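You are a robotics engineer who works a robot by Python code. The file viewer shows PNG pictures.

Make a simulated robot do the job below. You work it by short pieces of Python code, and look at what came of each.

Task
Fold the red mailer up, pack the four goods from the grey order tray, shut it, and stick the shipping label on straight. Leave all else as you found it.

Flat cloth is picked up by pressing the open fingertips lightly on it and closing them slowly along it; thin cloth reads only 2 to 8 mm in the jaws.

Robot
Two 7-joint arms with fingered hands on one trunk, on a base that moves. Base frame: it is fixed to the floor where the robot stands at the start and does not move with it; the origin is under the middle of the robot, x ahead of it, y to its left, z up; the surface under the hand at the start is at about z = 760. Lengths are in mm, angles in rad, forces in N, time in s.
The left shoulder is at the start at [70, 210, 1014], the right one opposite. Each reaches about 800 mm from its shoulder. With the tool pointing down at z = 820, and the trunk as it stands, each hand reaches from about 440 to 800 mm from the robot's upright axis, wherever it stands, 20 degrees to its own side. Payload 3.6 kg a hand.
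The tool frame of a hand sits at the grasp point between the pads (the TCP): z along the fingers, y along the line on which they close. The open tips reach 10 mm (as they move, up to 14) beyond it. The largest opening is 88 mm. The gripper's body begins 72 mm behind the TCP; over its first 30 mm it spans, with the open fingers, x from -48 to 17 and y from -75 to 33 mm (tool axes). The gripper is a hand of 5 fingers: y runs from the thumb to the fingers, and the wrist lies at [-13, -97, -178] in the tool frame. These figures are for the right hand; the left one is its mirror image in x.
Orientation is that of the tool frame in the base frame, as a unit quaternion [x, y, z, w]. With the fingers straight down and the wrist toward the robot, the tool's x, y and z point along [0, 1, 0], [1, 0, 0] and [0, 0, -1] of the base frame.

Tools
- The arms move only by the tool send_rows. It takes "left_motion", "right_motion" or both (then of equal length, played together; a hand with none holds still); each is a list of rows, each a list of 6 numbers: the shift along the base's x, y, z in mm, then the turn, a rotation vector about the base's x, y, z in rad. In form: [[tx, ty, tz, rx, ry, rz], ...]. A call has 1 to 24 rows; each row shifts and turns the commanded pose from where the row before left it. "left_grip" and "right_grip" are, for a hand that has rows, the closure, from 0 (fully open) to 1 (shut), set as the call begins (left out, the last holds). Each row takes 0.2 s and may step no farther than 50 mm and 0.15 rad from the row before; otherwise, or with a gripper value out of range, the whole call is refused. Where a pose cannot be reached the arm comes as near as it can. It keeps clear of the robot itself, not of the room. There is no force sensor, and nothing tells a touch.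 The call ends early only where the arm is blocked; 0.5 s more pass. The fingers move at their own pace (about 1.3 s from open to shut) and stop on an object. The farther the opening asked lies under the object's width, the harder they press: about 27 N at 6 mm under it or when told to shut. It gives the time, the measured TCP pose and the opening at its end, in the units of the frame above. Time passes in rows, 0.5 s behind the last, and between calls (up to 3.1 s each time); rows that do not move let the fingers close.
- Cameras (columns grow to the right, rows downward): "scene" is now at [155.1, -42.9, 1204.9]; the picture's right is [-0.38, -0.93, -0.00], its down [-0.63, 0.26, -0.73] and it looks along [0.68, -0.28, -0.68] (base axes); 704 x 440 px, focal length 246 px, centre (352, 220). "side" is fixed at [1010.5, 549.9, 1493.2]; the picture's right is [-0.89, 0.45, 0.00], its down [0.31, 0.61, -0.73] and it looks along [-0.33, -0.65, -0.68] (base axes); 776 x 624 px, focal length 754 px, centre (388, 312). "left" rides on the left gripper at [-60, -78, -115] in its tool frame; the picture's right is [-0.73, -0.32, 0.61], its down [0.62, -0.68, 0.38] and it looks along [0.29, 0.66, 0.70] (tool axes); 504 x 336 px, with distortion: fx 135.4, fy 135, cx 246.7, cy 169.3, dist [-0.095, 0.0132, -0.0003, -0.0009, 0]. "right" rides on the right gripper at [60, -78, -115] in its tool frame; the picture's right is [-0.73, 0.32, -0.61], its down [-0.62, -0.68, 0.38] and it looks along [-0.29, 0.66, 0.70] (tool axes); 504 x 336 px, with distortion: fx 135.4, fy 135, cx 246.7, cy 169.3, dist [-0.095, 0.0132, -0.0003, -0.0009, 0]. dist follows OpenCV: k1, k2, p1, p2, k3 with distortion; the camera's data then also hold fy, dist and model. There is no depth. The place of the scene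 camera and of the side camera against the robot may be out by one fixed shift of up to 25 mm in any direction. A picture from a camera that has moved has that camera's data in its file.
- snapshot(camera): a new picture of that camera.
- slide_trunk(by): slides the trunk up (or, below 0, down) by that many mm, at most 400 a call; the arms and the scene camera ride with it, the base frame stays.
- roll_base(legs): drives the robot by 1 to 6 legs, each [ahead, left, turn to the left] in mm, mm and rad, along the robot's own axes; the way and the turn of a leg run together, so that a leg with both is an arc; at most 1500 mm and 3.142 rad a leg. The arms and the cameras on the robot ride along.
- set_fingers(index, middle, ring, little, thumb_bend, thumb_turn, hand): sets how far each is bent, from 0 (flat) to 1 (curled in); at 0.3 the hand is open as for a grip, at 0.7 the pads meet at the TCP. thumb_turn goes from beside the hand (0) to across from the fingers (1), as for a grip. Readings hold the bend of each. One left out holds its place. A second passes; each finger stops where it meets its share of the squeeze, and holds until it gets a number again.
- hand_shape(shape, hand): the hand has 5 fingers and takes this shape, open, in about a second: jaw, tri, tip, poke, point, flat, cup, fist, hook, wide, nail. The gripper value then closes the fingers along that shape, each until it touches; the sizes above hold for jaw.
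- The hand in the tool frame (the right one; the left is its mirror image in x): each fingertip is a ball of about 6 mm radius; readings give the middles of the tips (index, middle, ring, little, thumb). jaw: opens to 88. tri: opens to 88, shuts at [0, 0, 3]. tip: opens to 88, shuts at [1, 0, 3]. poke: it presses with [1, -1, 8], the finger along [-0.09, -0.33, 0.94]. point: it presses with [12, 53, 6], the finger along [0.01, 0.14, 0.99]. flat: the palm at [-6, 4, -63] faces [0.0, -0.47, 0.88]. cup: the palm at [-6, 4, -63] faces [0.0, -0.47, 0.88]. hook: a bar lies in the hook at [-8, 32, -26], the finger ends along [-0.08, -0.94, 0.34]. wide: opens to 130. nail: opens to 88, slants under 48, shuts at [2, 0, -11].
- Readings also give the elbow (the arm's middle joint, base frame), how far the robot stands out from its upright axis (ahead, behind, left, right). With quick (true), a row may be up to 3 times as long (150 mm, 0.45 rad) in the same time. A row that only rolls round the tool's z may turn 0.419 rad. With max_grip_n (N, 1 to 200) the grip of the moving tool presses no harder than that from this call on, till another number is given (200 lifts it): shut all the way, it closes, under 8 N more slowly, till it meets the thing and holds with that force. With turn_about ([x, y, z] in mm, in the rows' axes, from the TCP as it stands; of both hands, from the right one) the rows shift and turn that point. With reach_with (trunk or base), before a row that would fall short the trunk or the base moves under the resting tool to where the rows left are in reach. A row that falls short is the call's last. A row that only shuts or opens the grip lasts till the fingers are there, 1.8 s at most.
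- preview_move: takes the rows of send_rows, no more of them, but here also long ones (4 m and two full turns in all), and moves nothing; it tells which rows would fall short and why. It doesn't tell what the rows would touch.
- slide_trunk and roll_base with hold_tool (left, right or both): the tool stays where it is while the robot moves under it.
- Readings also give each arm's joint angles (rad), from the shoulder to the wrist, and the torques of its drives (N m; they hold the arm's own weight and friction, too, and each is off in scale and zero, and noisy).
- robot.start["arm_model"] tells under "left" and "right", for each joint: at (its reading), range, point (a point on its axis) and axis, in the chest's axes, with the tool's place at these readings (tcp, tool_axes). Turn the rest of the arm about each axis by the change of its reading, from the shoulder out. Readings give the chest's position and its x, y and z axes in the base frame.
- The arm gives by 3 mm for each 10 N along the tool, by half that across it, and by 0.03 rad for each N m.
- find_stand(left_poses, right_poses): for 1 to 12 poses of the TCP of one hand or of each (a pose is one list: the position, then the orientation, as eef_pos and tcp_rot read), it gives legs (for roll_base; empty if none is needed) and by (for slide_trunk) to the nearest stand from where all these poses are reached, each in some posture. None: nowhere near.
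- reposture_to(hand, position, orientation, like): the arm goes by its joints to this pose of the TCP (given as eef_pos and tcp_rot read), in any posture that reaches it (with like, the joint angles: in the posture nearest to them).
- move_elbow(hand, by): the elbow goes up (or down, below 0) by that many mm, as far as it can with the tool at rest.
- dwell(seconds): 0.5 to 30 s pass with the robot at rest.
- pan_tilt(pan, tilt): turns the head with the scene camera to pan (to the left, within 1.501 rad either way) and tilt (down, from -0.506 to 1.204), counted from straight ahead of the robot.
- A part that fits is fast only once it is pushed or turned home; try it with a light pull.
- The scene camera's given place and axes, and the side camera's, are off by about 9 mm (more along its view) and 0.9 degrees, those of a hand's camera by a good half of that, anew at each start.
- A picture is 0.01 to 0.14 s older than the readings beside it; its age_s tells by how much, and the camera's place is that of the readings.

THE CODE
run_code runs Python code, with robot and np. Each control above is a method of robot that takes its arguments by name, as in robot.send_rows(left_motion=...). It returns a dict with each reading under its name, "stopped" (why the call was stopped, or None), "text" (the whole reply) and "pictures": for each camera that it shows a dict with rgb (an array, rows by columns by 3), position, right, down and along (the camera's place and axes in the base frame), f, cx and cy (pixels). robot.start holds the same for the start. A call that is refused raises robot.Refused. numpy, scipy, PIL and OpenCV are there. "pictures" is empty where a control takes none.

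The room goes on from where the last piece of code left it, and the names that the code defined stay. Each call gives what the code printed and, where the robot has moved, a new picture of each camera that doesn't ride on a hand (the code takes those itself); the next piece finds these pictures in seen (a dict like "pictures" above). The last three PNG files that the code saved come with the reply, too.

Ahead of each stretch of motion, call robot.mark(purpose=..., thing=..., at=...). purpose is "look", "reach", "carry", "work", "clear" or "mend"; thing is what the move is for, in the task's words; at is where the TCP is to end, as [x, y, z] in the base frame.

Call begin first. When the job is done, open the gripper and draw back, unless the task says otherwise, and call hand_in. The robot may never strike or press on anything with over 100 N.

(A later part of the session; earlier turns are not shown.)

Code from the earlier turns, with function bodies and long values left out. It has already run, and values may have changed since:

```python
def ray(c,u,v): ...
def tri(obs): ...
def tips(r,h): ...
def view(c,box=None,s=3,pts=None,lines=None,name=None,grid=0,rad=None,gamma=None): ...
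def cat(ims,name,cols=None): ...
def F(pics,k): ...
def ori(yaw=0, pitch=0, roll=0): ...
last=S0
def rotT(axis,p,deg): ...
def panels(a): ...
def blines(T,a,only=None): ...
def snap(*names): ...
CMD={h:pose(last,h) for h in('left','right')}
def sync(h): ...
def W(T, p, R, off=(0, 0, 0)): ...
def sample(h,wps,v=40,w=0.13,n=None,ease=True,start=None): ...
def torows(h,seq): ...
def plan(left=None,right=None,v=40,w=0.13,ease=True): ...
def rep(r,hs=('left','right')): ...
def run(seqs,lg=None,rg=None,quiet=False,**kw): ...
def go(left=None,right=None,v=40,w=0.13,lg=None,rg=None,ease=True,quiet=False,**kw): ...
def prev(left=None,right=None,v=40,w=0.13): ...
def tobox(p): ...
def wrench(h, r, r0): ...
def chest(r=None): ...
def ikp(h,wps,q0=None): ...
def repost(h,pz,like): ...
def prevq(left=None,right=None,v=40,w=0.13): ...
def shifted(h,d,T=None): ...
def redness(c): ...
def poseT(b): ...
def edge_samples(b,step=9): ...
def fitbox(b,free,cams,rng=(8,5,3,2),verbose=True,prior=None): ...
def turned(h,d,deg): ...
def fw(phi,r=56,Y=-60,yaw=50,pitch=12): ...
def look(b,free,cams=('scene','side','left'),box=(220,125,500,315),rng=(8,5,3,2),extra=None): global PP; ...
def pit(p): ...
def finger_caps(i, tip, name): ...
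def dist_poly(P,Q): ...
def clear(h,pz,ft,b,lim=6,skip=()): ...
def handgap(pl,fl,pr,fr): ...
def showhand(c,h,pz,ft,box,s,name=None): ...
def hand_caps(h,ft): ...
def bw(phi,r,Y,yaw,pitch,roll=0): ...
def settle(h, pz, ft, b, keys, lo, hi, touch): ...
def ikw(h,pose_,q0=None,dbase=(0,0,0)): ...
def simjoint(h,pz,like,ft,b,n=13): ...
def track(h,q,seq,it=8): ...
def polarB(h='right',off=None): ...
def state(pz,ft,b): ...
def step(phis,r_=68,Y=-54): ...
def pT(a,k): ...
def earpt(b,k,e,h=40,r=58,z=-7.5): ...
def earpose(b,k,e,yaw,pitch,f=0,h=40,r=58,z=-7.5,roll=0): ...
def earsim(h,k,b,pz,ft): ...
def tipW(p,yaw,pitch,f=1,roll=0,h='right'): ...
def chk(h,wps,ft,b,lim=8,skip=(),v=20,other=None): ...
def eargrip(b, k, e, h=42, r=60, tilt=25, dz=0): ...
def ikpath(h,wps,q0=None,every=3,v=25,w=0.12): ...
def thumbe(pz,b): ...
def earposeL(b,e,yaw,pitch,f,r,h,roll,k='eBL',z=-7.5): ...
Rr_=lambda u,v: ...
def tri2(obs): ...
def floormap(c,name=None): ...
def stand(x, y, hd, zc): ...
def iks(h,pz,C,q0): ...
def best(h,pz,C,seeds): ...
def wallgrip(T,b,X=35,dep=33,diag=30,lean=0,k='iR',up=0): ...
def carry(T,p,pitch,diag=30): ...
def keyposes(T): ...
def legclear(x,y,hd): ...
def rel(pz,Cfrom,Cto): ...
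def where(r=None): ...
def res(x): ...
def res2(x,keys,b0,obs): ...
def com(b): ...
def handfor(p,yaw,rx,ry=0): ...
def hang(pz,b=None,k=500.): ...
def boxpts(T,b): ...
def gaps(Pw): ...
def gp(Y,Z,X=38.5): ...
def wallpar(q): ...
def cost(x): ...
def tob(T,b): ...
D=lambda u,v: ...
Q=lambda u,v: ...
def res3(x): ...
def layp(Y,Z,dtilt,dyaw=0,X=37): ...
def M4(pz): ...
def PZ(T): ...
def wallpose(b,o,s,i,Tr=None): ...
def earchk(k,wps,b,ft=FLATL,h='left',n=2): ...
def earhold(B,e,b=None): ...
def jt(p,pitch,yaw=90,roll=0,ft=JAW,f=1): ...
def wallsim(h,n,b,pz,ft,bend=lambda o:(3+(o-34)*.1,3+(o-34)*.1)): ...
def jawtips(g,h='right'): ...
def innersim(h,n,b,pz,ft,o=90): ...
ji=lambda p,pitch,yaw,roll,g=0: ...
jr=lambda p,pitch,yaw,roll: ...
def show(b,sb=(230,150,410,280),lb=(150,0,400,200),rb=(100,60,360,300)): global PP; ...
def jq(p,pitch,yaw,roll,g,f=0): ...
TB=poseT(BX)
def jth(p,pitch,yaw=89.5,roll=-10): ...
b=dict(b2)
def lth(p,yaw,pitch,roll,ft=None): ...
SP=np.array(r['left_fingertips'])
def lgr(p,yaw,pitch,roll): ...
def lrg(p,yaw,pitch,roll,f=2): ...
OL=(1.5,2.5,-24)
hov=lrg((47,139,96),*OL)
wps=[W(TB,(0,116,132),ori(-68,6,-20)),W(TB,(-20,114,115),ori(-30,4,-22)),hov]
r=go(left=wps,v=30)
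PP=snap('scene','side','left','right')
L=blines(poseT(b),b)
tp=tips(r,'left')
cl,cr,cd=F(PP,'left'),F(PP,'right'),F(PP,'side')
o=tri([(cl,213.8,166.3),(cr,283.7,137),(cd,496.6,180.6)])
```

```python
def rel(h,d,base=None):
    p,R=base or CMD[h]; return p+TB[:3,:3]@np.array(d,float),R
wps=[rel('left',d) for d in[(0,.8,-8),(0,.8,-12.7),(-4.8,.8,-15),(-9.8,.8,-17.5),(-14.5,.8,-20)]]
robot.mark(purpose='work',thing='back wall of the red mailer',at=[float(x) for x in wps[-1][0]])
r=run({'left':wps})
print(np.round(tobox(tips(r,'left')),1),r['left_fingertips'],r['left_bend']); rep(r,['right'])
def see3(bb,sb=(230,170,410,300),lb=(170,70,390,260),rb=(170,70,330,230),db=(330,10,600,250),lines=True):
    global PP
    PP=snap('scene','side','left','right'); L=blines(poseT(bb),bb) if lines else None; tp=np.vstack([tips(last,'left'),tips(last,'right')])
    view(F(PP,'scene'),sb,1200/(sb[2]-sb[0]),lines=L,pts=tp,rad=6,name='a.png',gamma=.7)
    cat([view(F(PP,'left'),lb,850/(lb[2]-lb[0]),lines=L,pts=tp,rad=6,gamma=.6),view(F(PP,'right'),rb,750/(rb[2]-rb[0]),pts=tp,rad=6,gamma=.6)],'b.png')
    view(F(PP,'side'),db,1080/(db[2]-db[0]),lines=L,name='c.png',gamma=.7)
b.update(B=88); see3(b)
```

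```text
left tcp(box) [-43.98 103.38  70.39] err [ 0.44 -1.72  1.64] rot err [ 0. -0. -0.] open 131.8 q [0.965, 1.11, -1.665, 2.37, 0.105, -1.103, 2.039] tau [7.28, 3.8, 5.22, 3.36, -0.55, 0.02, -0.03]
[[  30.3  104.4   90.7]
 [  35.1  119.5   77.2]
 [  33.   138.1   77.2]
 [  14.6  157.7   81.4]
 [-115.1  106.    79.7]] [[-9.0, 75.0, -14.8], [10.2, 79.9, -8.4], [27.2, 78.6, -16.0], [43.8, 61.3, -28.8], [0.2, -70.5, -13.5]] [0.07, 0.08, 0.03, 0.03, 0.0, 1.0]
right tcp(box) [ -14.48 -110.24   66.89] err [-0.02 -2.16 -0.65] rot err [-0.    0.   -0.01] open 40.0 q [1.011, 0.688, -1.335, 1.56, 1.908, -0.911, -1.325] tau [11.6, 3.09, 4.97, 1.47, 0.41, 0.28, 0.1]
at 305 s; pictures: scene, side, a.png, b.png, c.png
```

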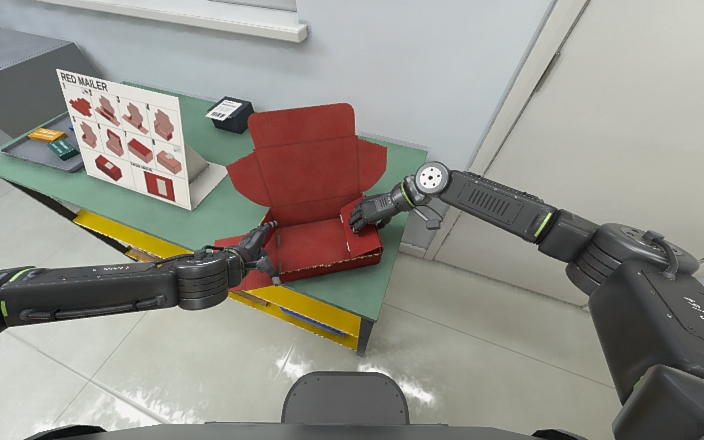

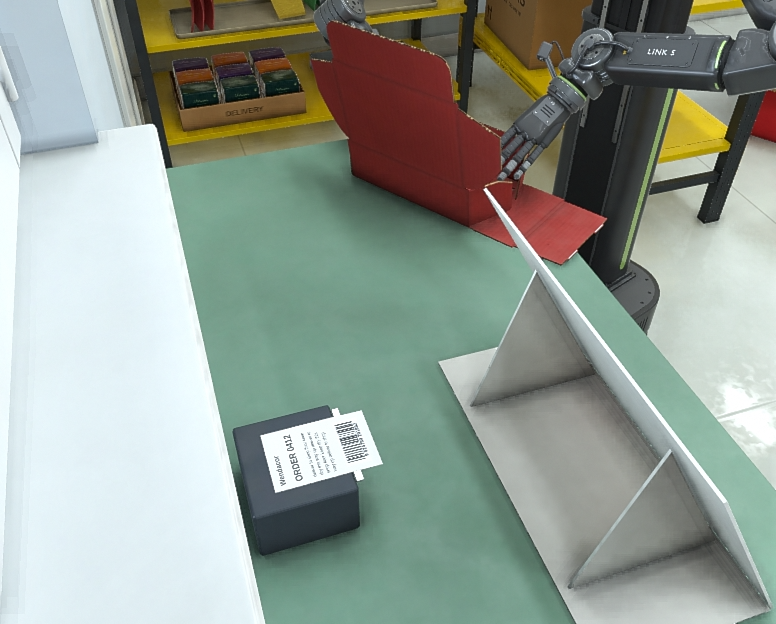

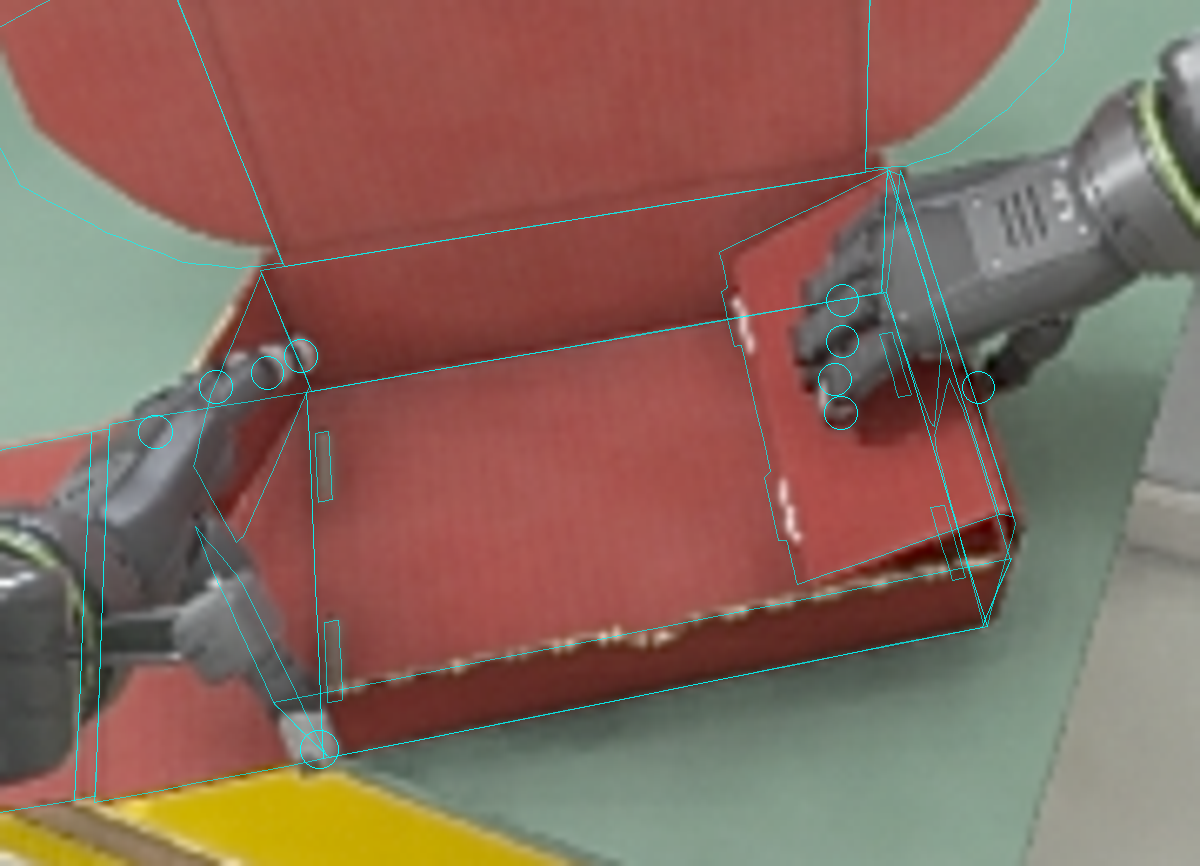

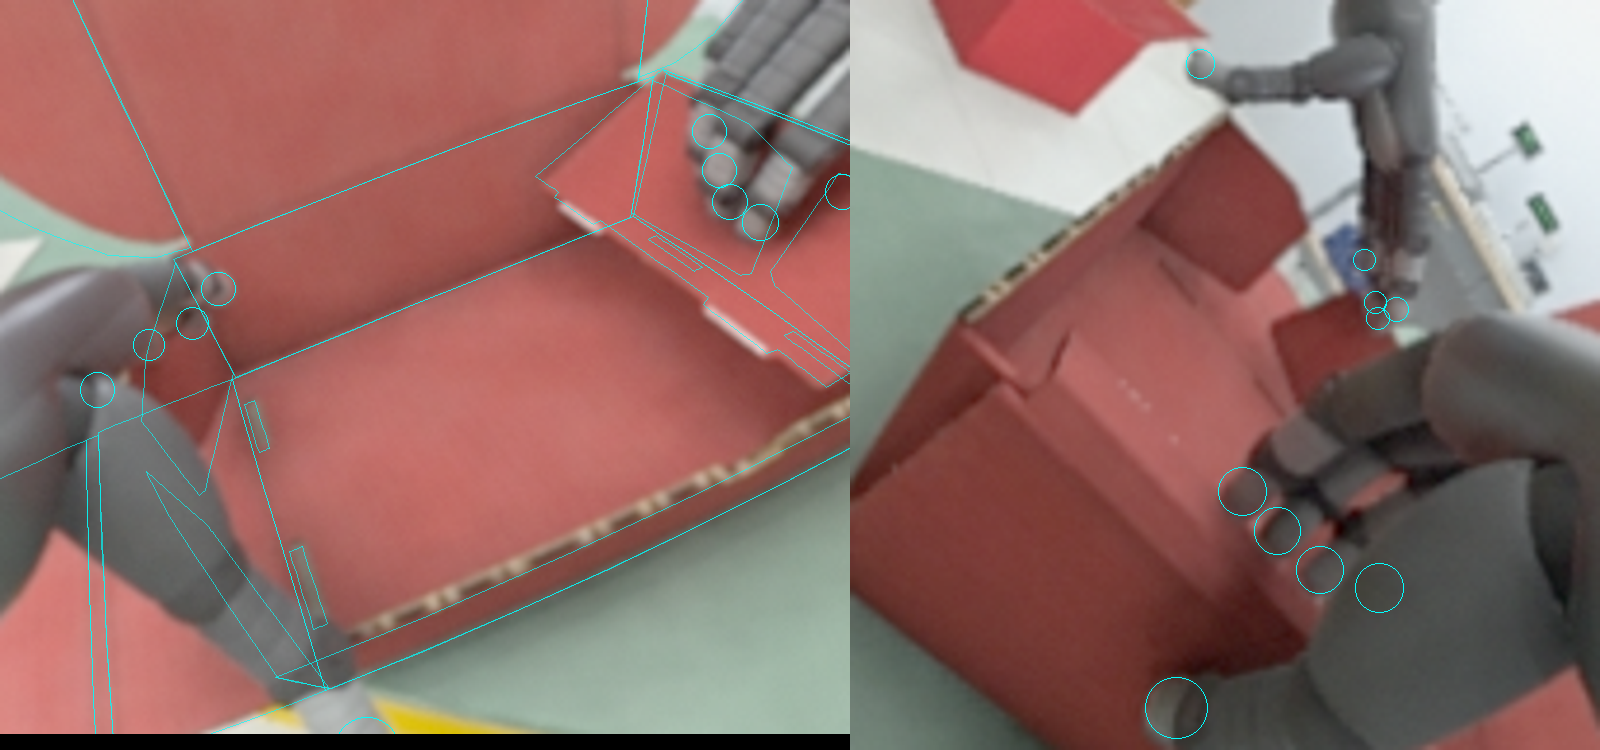

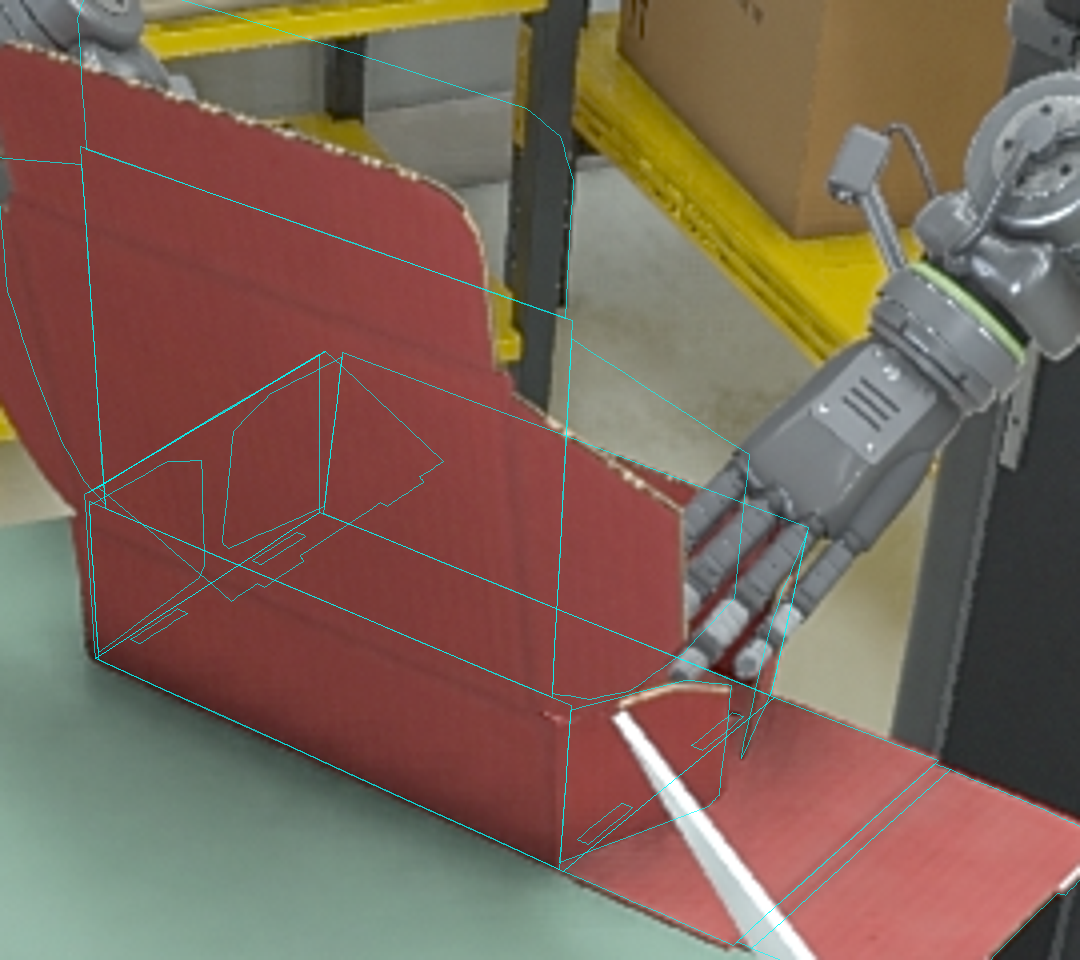

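```python
b.update(B=78.5); cd2=F(PP,'side'); cr2=F(PP,'right'); cl2=F(PP,'left'); cs2=F(PP,'scene'); tp2=tips(last,'left')
cat([view(cd,(475,150,535,215),12,pts=tp,rad=6,gamma=.7,grid=5),view(cd2,(475,150,535,215),12,pts=tp2,rad=6,gamma=.7,grid=5)],'a.png')
cat([view(cr,(250,110,310,160),12,pts=tp,rad=6,gamma=.6,grid=5),view(cr2,(250,110,310,160),12,pts=tp2,rad=6,gamma=.6,grid=5)],'b.png')
cat([view(cl2,(185,125,245,200),11,pts=tp2,rad=6,gamma=.55,grid=5),view(cs2,(240,195,290,255),14,pts=tp2,rad=6,gamma=.6,grid=5)],'c.png')
```

```text
at 305 s; pictures: a.png, b.png, c.png
```

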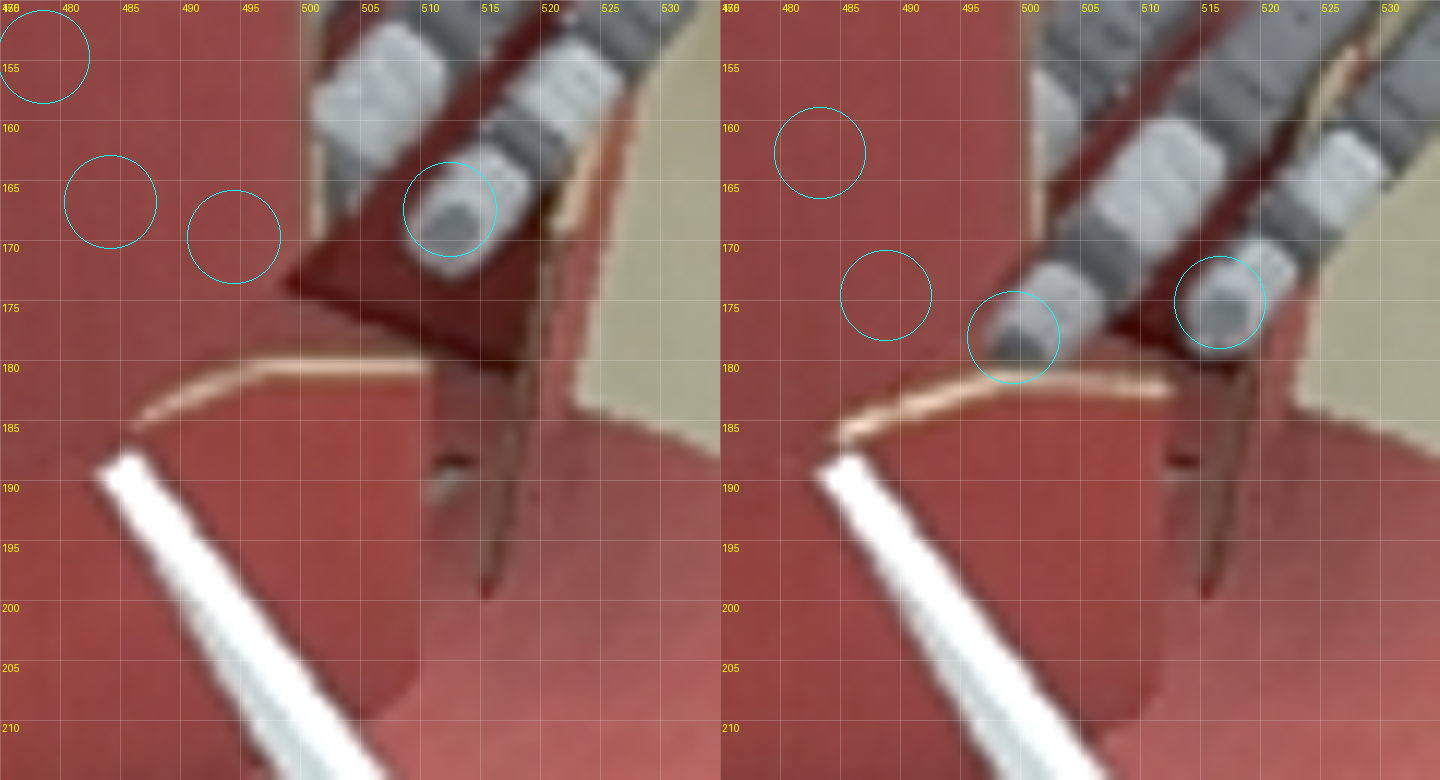

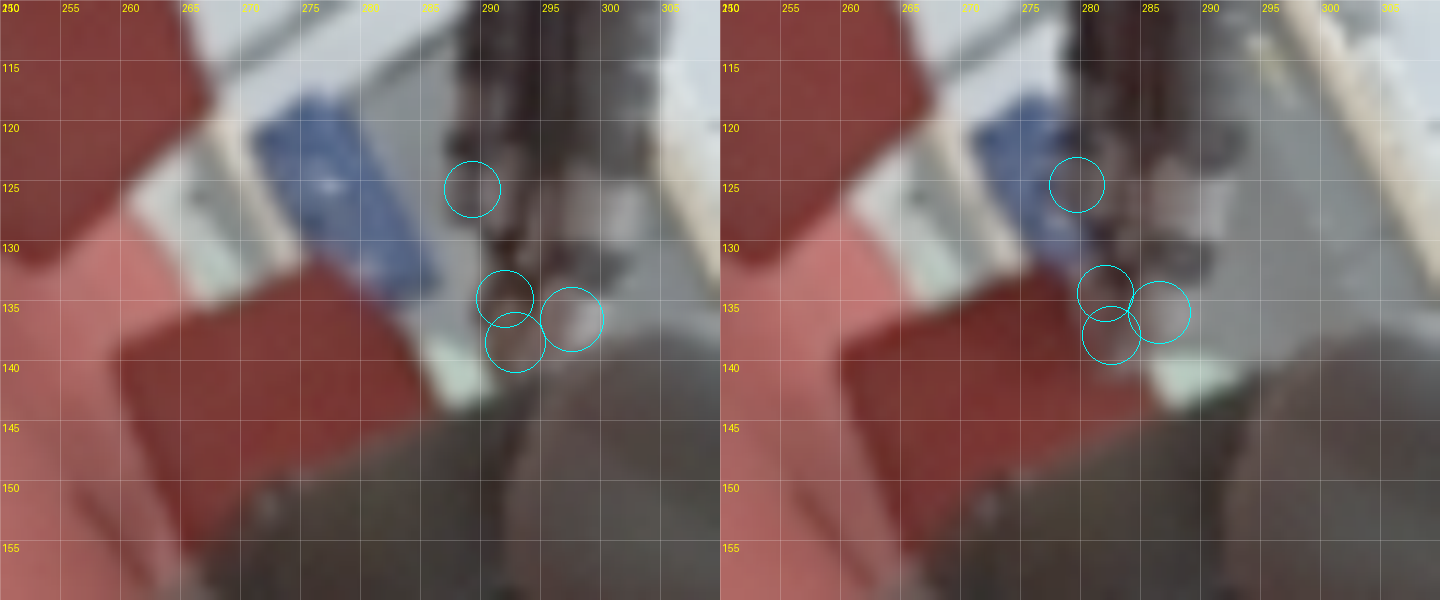

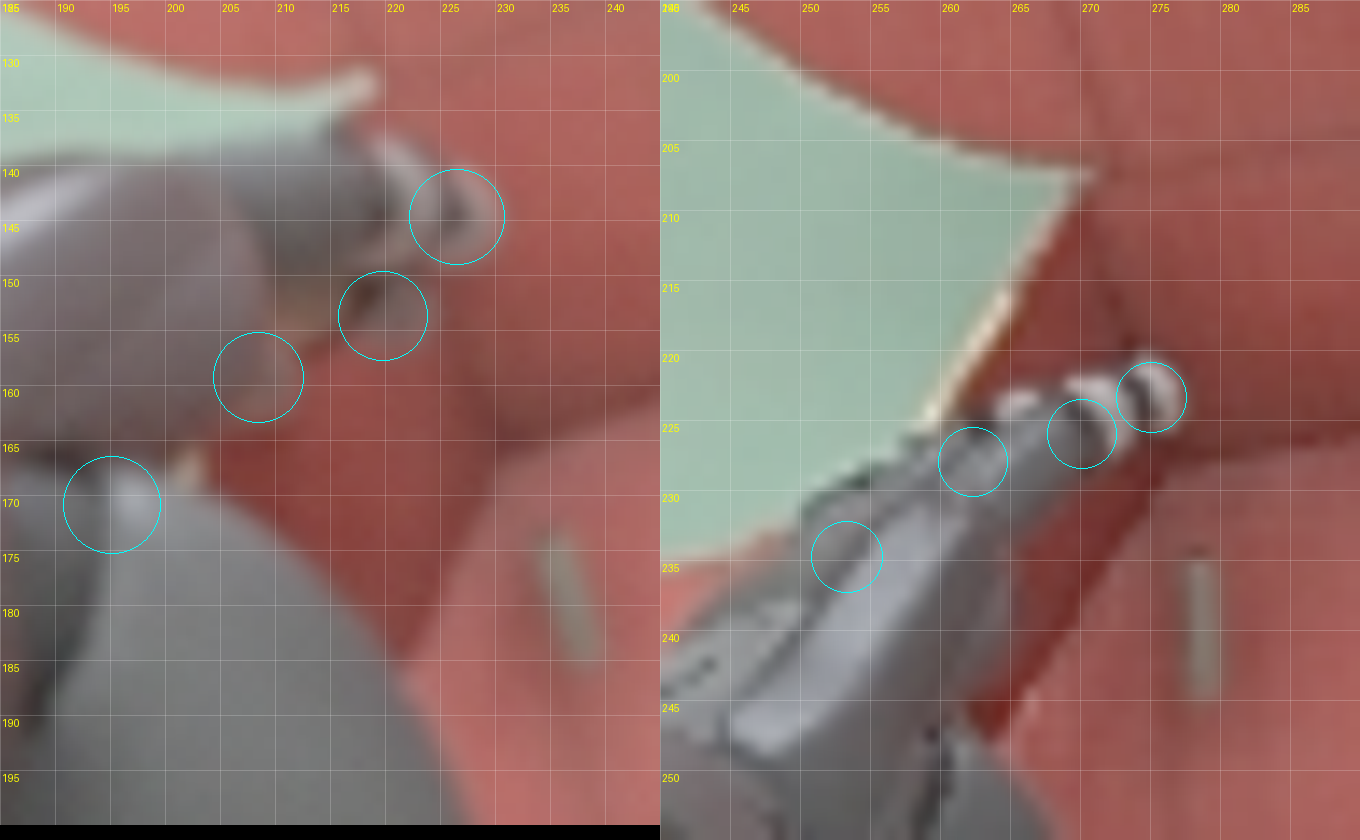

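```python
wps=[rel('left',d) for d in[(1,-1,7),(6,-1.5,14),(14.5,-1.8,16),(14.5,-1.8,12),(14.5,-1.8,8)]]
robot.mark(purpose='mend',thing='back ear of the red mailer',at=[float(x) for x in wps[-1][0]])
r=run({'left':wps})
print(np.round(tobox(tips(r,'left')),1),r['left_fingertips'],r['left_bend'])
def cmp3():
    global PP
    PP=snap('scene','side','left','right'); tp=tips(last,'left')
    cat([view(F(PP,'side'),(475,150,535,215),10,pts=tp,rad=6,gamma=.7,grid=5),view(F(PP,'left'),(185,125,245,190),10,pts=tp,rad=6,gamma=.55,grid=5),view(F(PP,'right'),(255,110,305,160),10,pts=tp,rad=6,gamma=.6,grid=5)],'a.png')
    L=blines(poseT(b),b)
    cat([view(F(PP,'side'),(300,0,620,280),2.8,lines=L,gamma=.7),view(F(PP,'scene'),(220,150,410,300),4.6,lines=L,gamma=.7)],'b.png')
cmp3()
```

```text
left tcp(box) [-29.13 101.93  80.09] err [ 0.8  -1.37  3.34] rot err [-0. -0. -0.] open 131.8 q [0.995, 1.101, -1.635, 2.346, 0.171, -1.089, 2.004] tau [7.76, 2.65, 5.55, 2.6, -0.55, 0.02, -0.04]
[[  45.2  103.   100.2]
 [  50.   118.1   86.7]
 [  47.9  136.6   86.6]
 [  29.5  156.2   90.8]
 [-100.2  104.6   89.6]] [[-9.0, 75.0, -14.8], [10.2, 79.9, -8.4], [27.2, 78.6, -16.0], [43.8, 61.3, -28.8], [0.2, -70.5, -13.5]] [0.07, 0.08, 0.03, 0.03, 0.0, 1.0]
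at 306 s; pictures: scene, side, a.png, b.png
```

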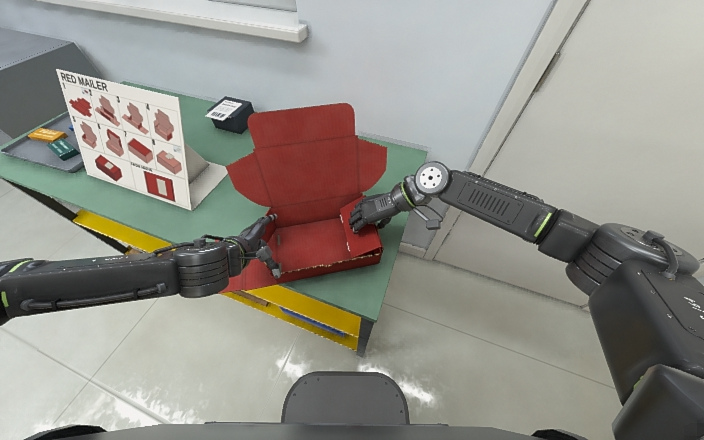

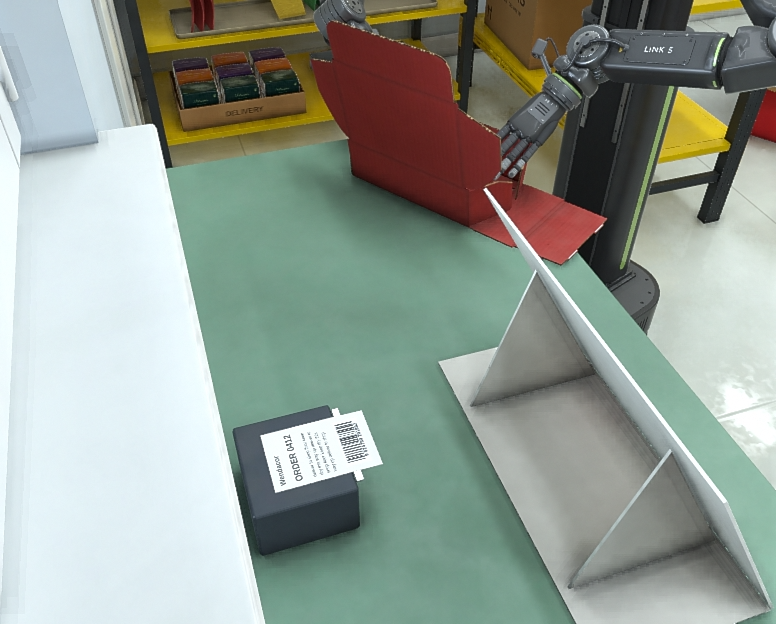

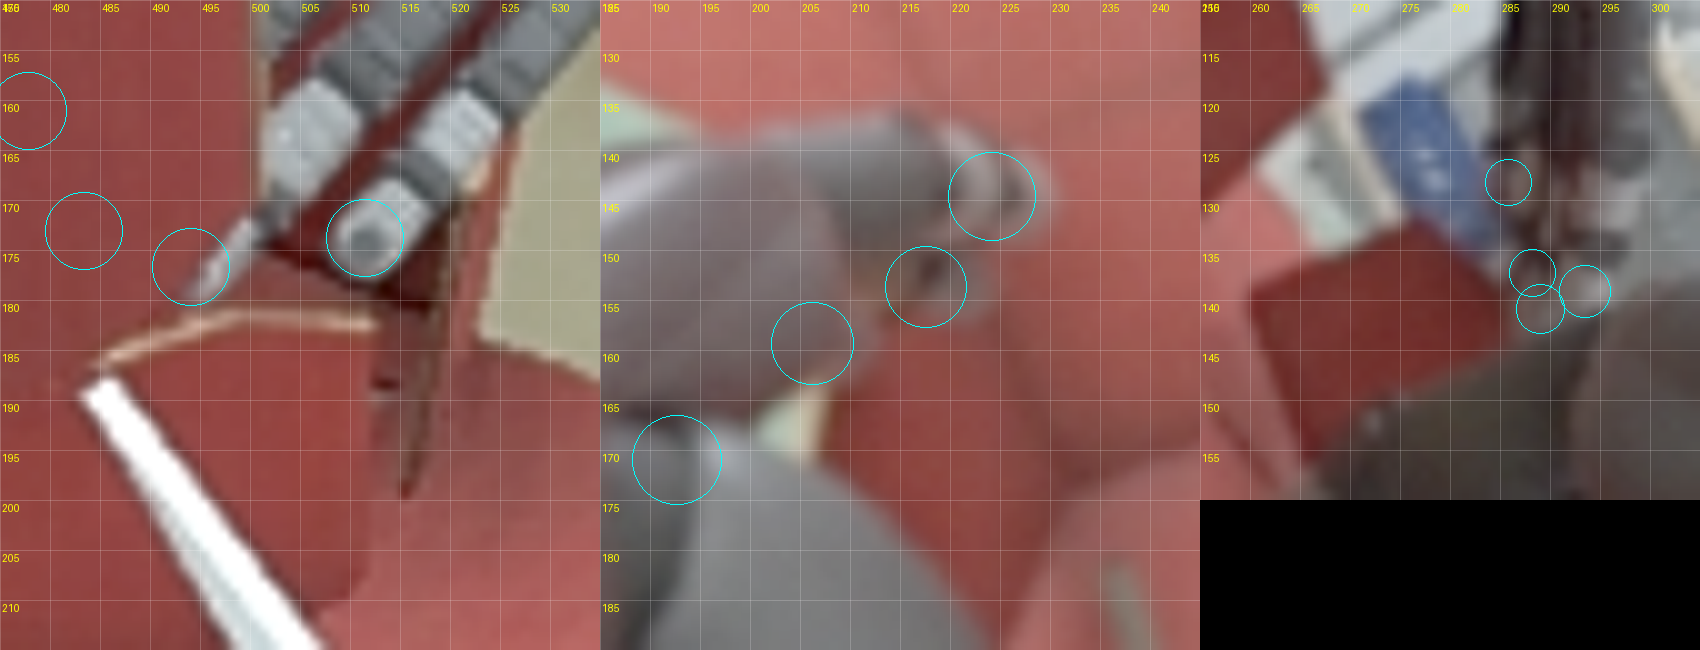

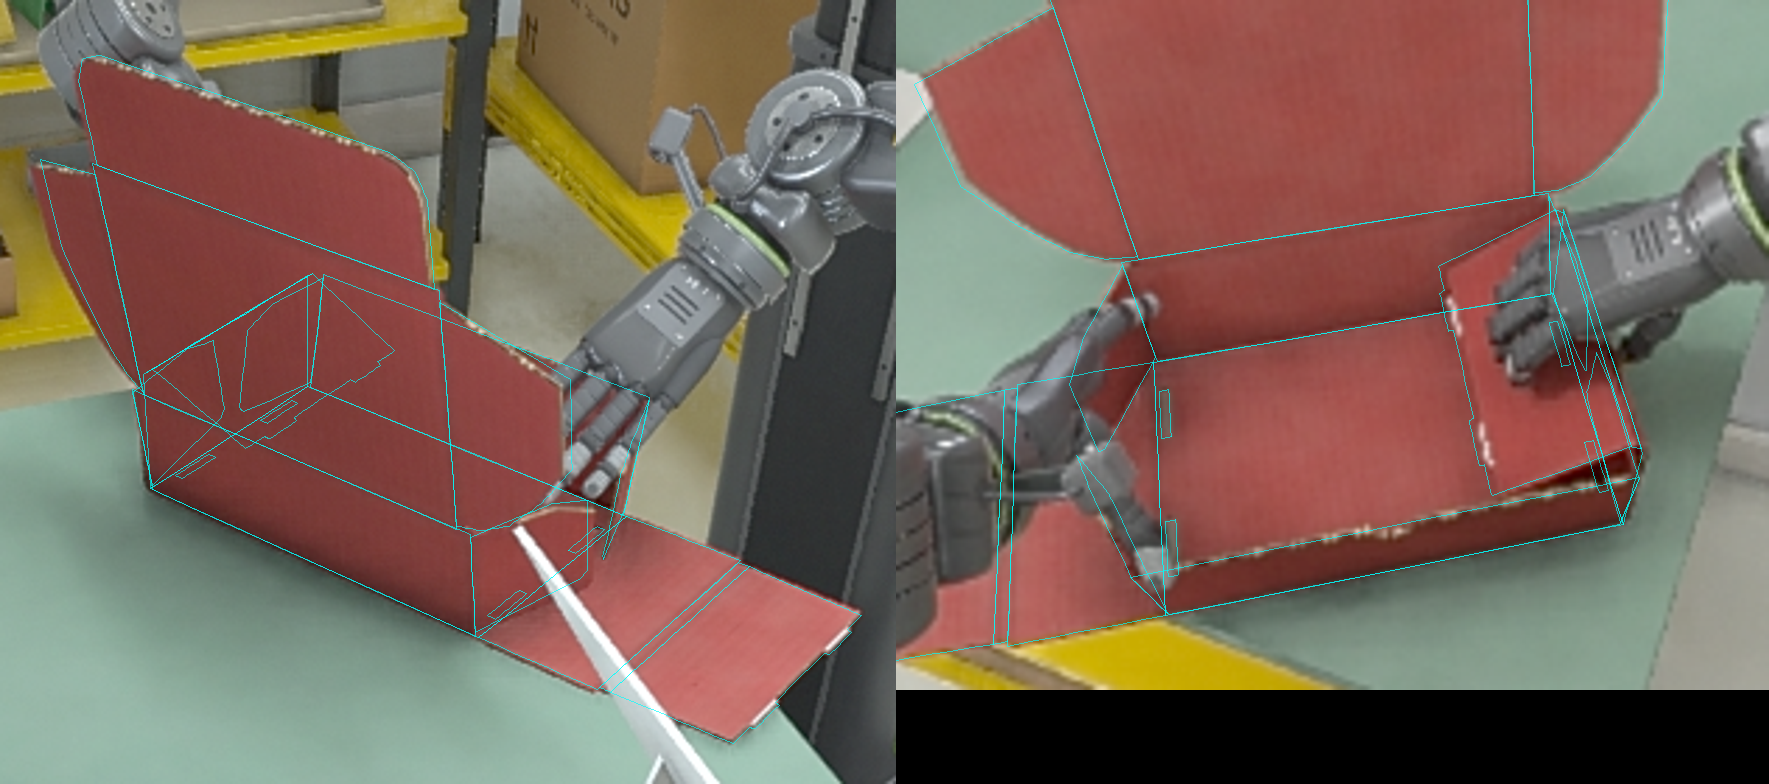

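```python
wps=[rel('left',d) for d in[(0,2,2.5),(-.5,4.5,2.5),(-1,4.5,0),(-1,4.5,-2.5)]]
r=run({'left':wps})
print(np.round(tobox(tips(r,'left')),1),r['left_fingertips'],r['left_bend']); cmp3()
```

```text
left tcp(box) [-31.19 104.47  76.29] err [-0.26 -3.34  2.04] rot err [-0. -0.  0.] open 131.8 q [0.983, 1.114, -1.635, 2.344, 0.155, -1.077, 2.005] tau [7.49, 4.01, 5.46, 2.72, -0.4, 0.06, -0.11]
[[  43.1  105.6   96.5]
 [  47.9  120.8   83. ]
 [  48.4  141.3   87.2]
 [  27.4  158.9   87.1]
 [-102.3  107.    85.7]] [[-9.0, 75.0, -14.8], [10.2, 79.9, -8.4], [27.2, 81.5, -20.6], [43.8, 61.3, -28.8], [0.2, -70.5, -13.5]] [0.07, 0.08, 0.0, 0.03, 0.0, 1.0]
at 308 s; pictures: scene, side, a.png, b.png
```

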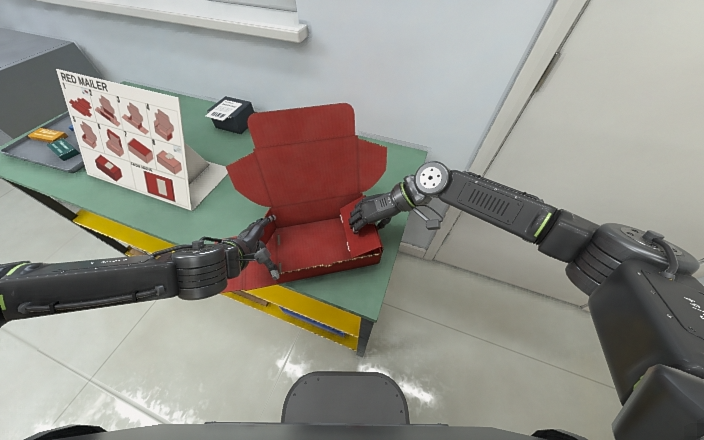

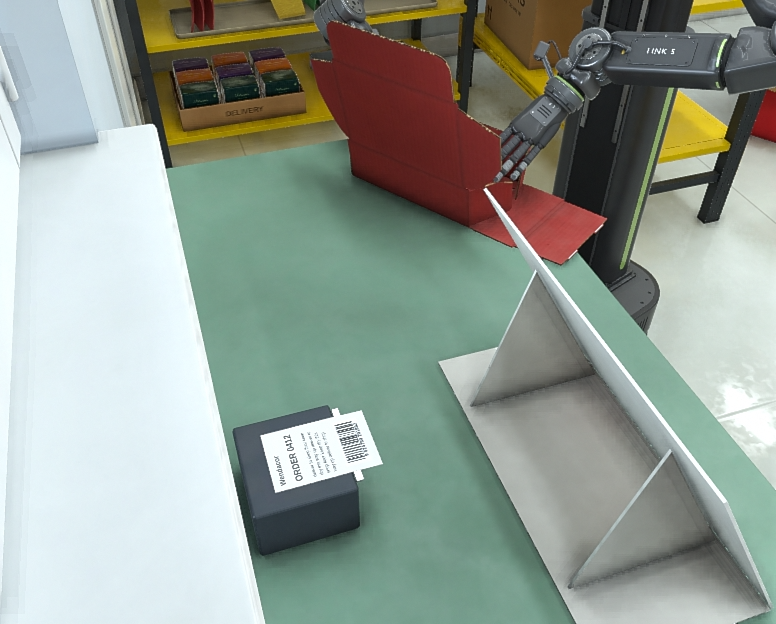

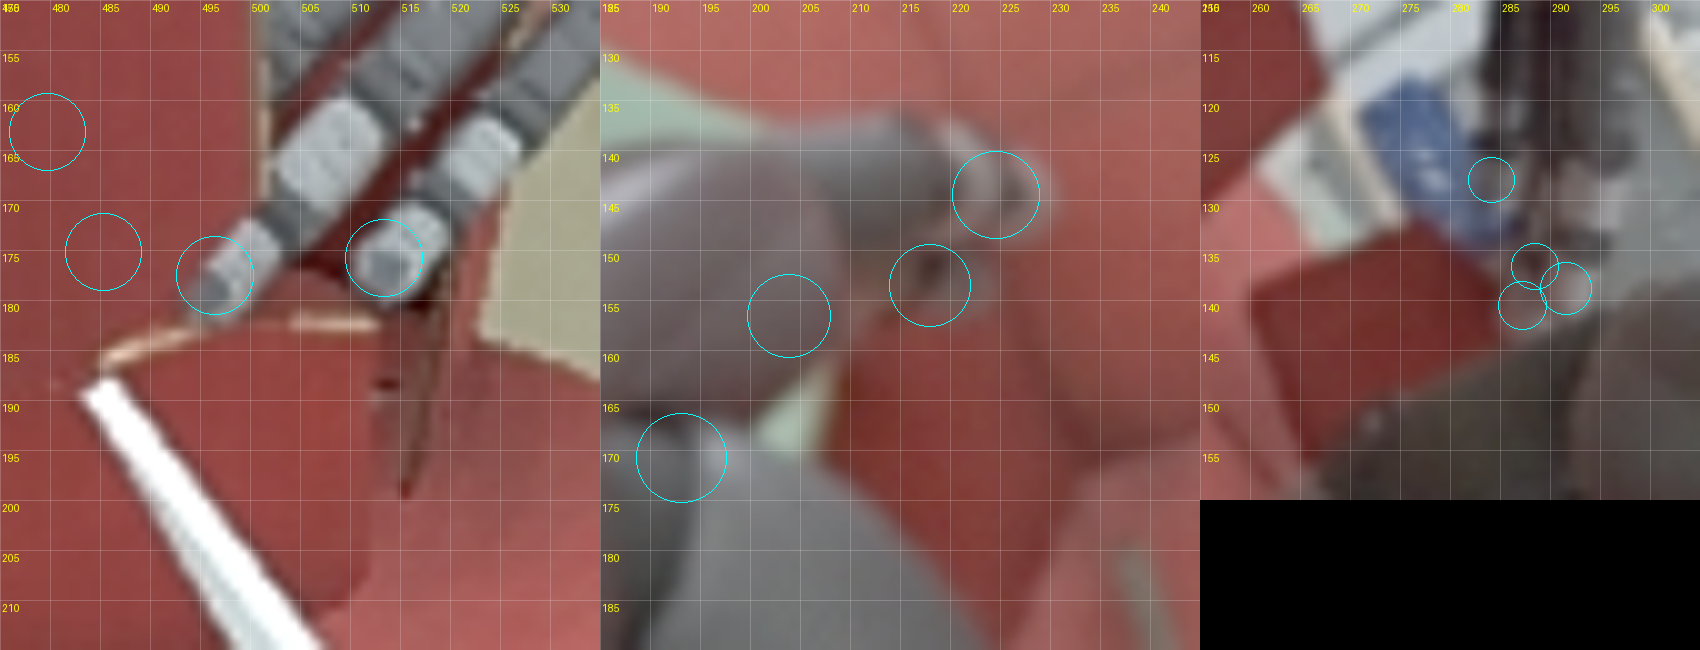

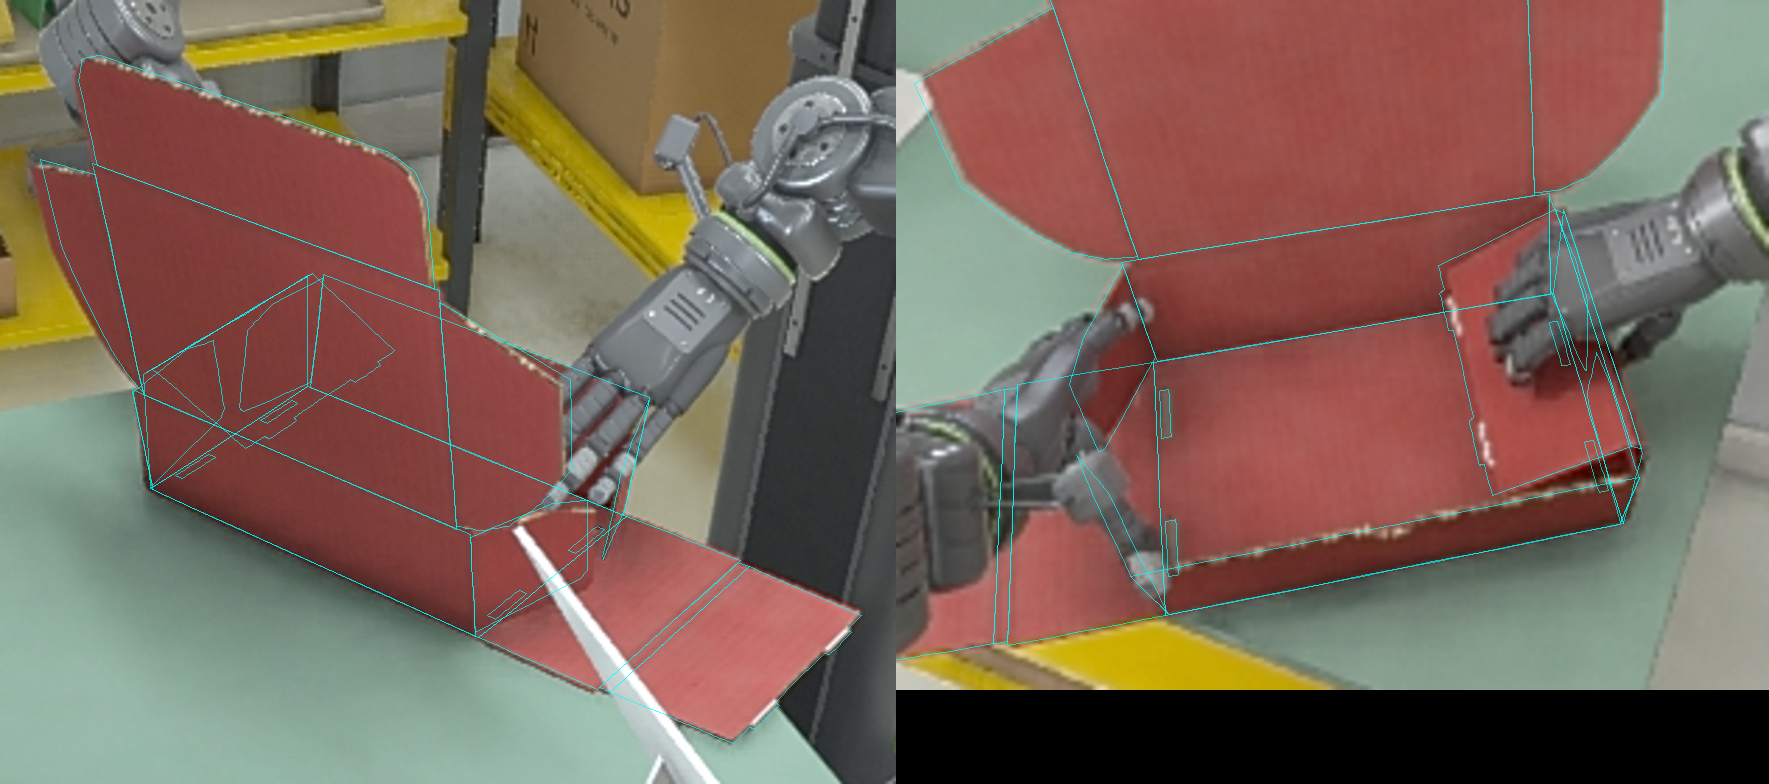

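```python
wps=[rel('left',d) for d in[(-2,0,-2.5),(-4.5,0,-4.5),(-7,0,-6)]]
robot.mark(purpose='work',thing='back wall of the red mailer',at=[float(x) for x in wps[-1][0]])
r=run({'left':wps})
print(np.round(tobox(tips(r,'left')),1),r['left_fingertips'],r['left_bend']); cmp3()
```

```text
left tcp(box) [-37.24 106.34  71.29] err [ 0.68 -1.46  3.04] rot err [ 0.   -0.01 -0.  ] open 131.8 q [0.958, 1.114, -1.641, 2.354, 0.113, -1.089, 2.021] tau [6.16, 3.15, 4.14, 2.25, 0.02, 0.09, 0.01]
[[  36.9  107.2   92.1]
 [  41.8  122.4   78.7]
 [  38.5  140.9   77.2]
 [  21.4  160.6   82.8]
 [-108.4  109.    80.1]] [[-9.0, 75.0, -14.8], [10.2, 79.9, -8.4], [27.8, 77.3, -14.7], [43.8, 61.3, -28.8], [0.2, -70.5, -13.5]] [0.07, 0.08, 0.06, 0.03, 0.0, 1.0]
at 309 s; pictures: scene, side, a.png, b.png
```

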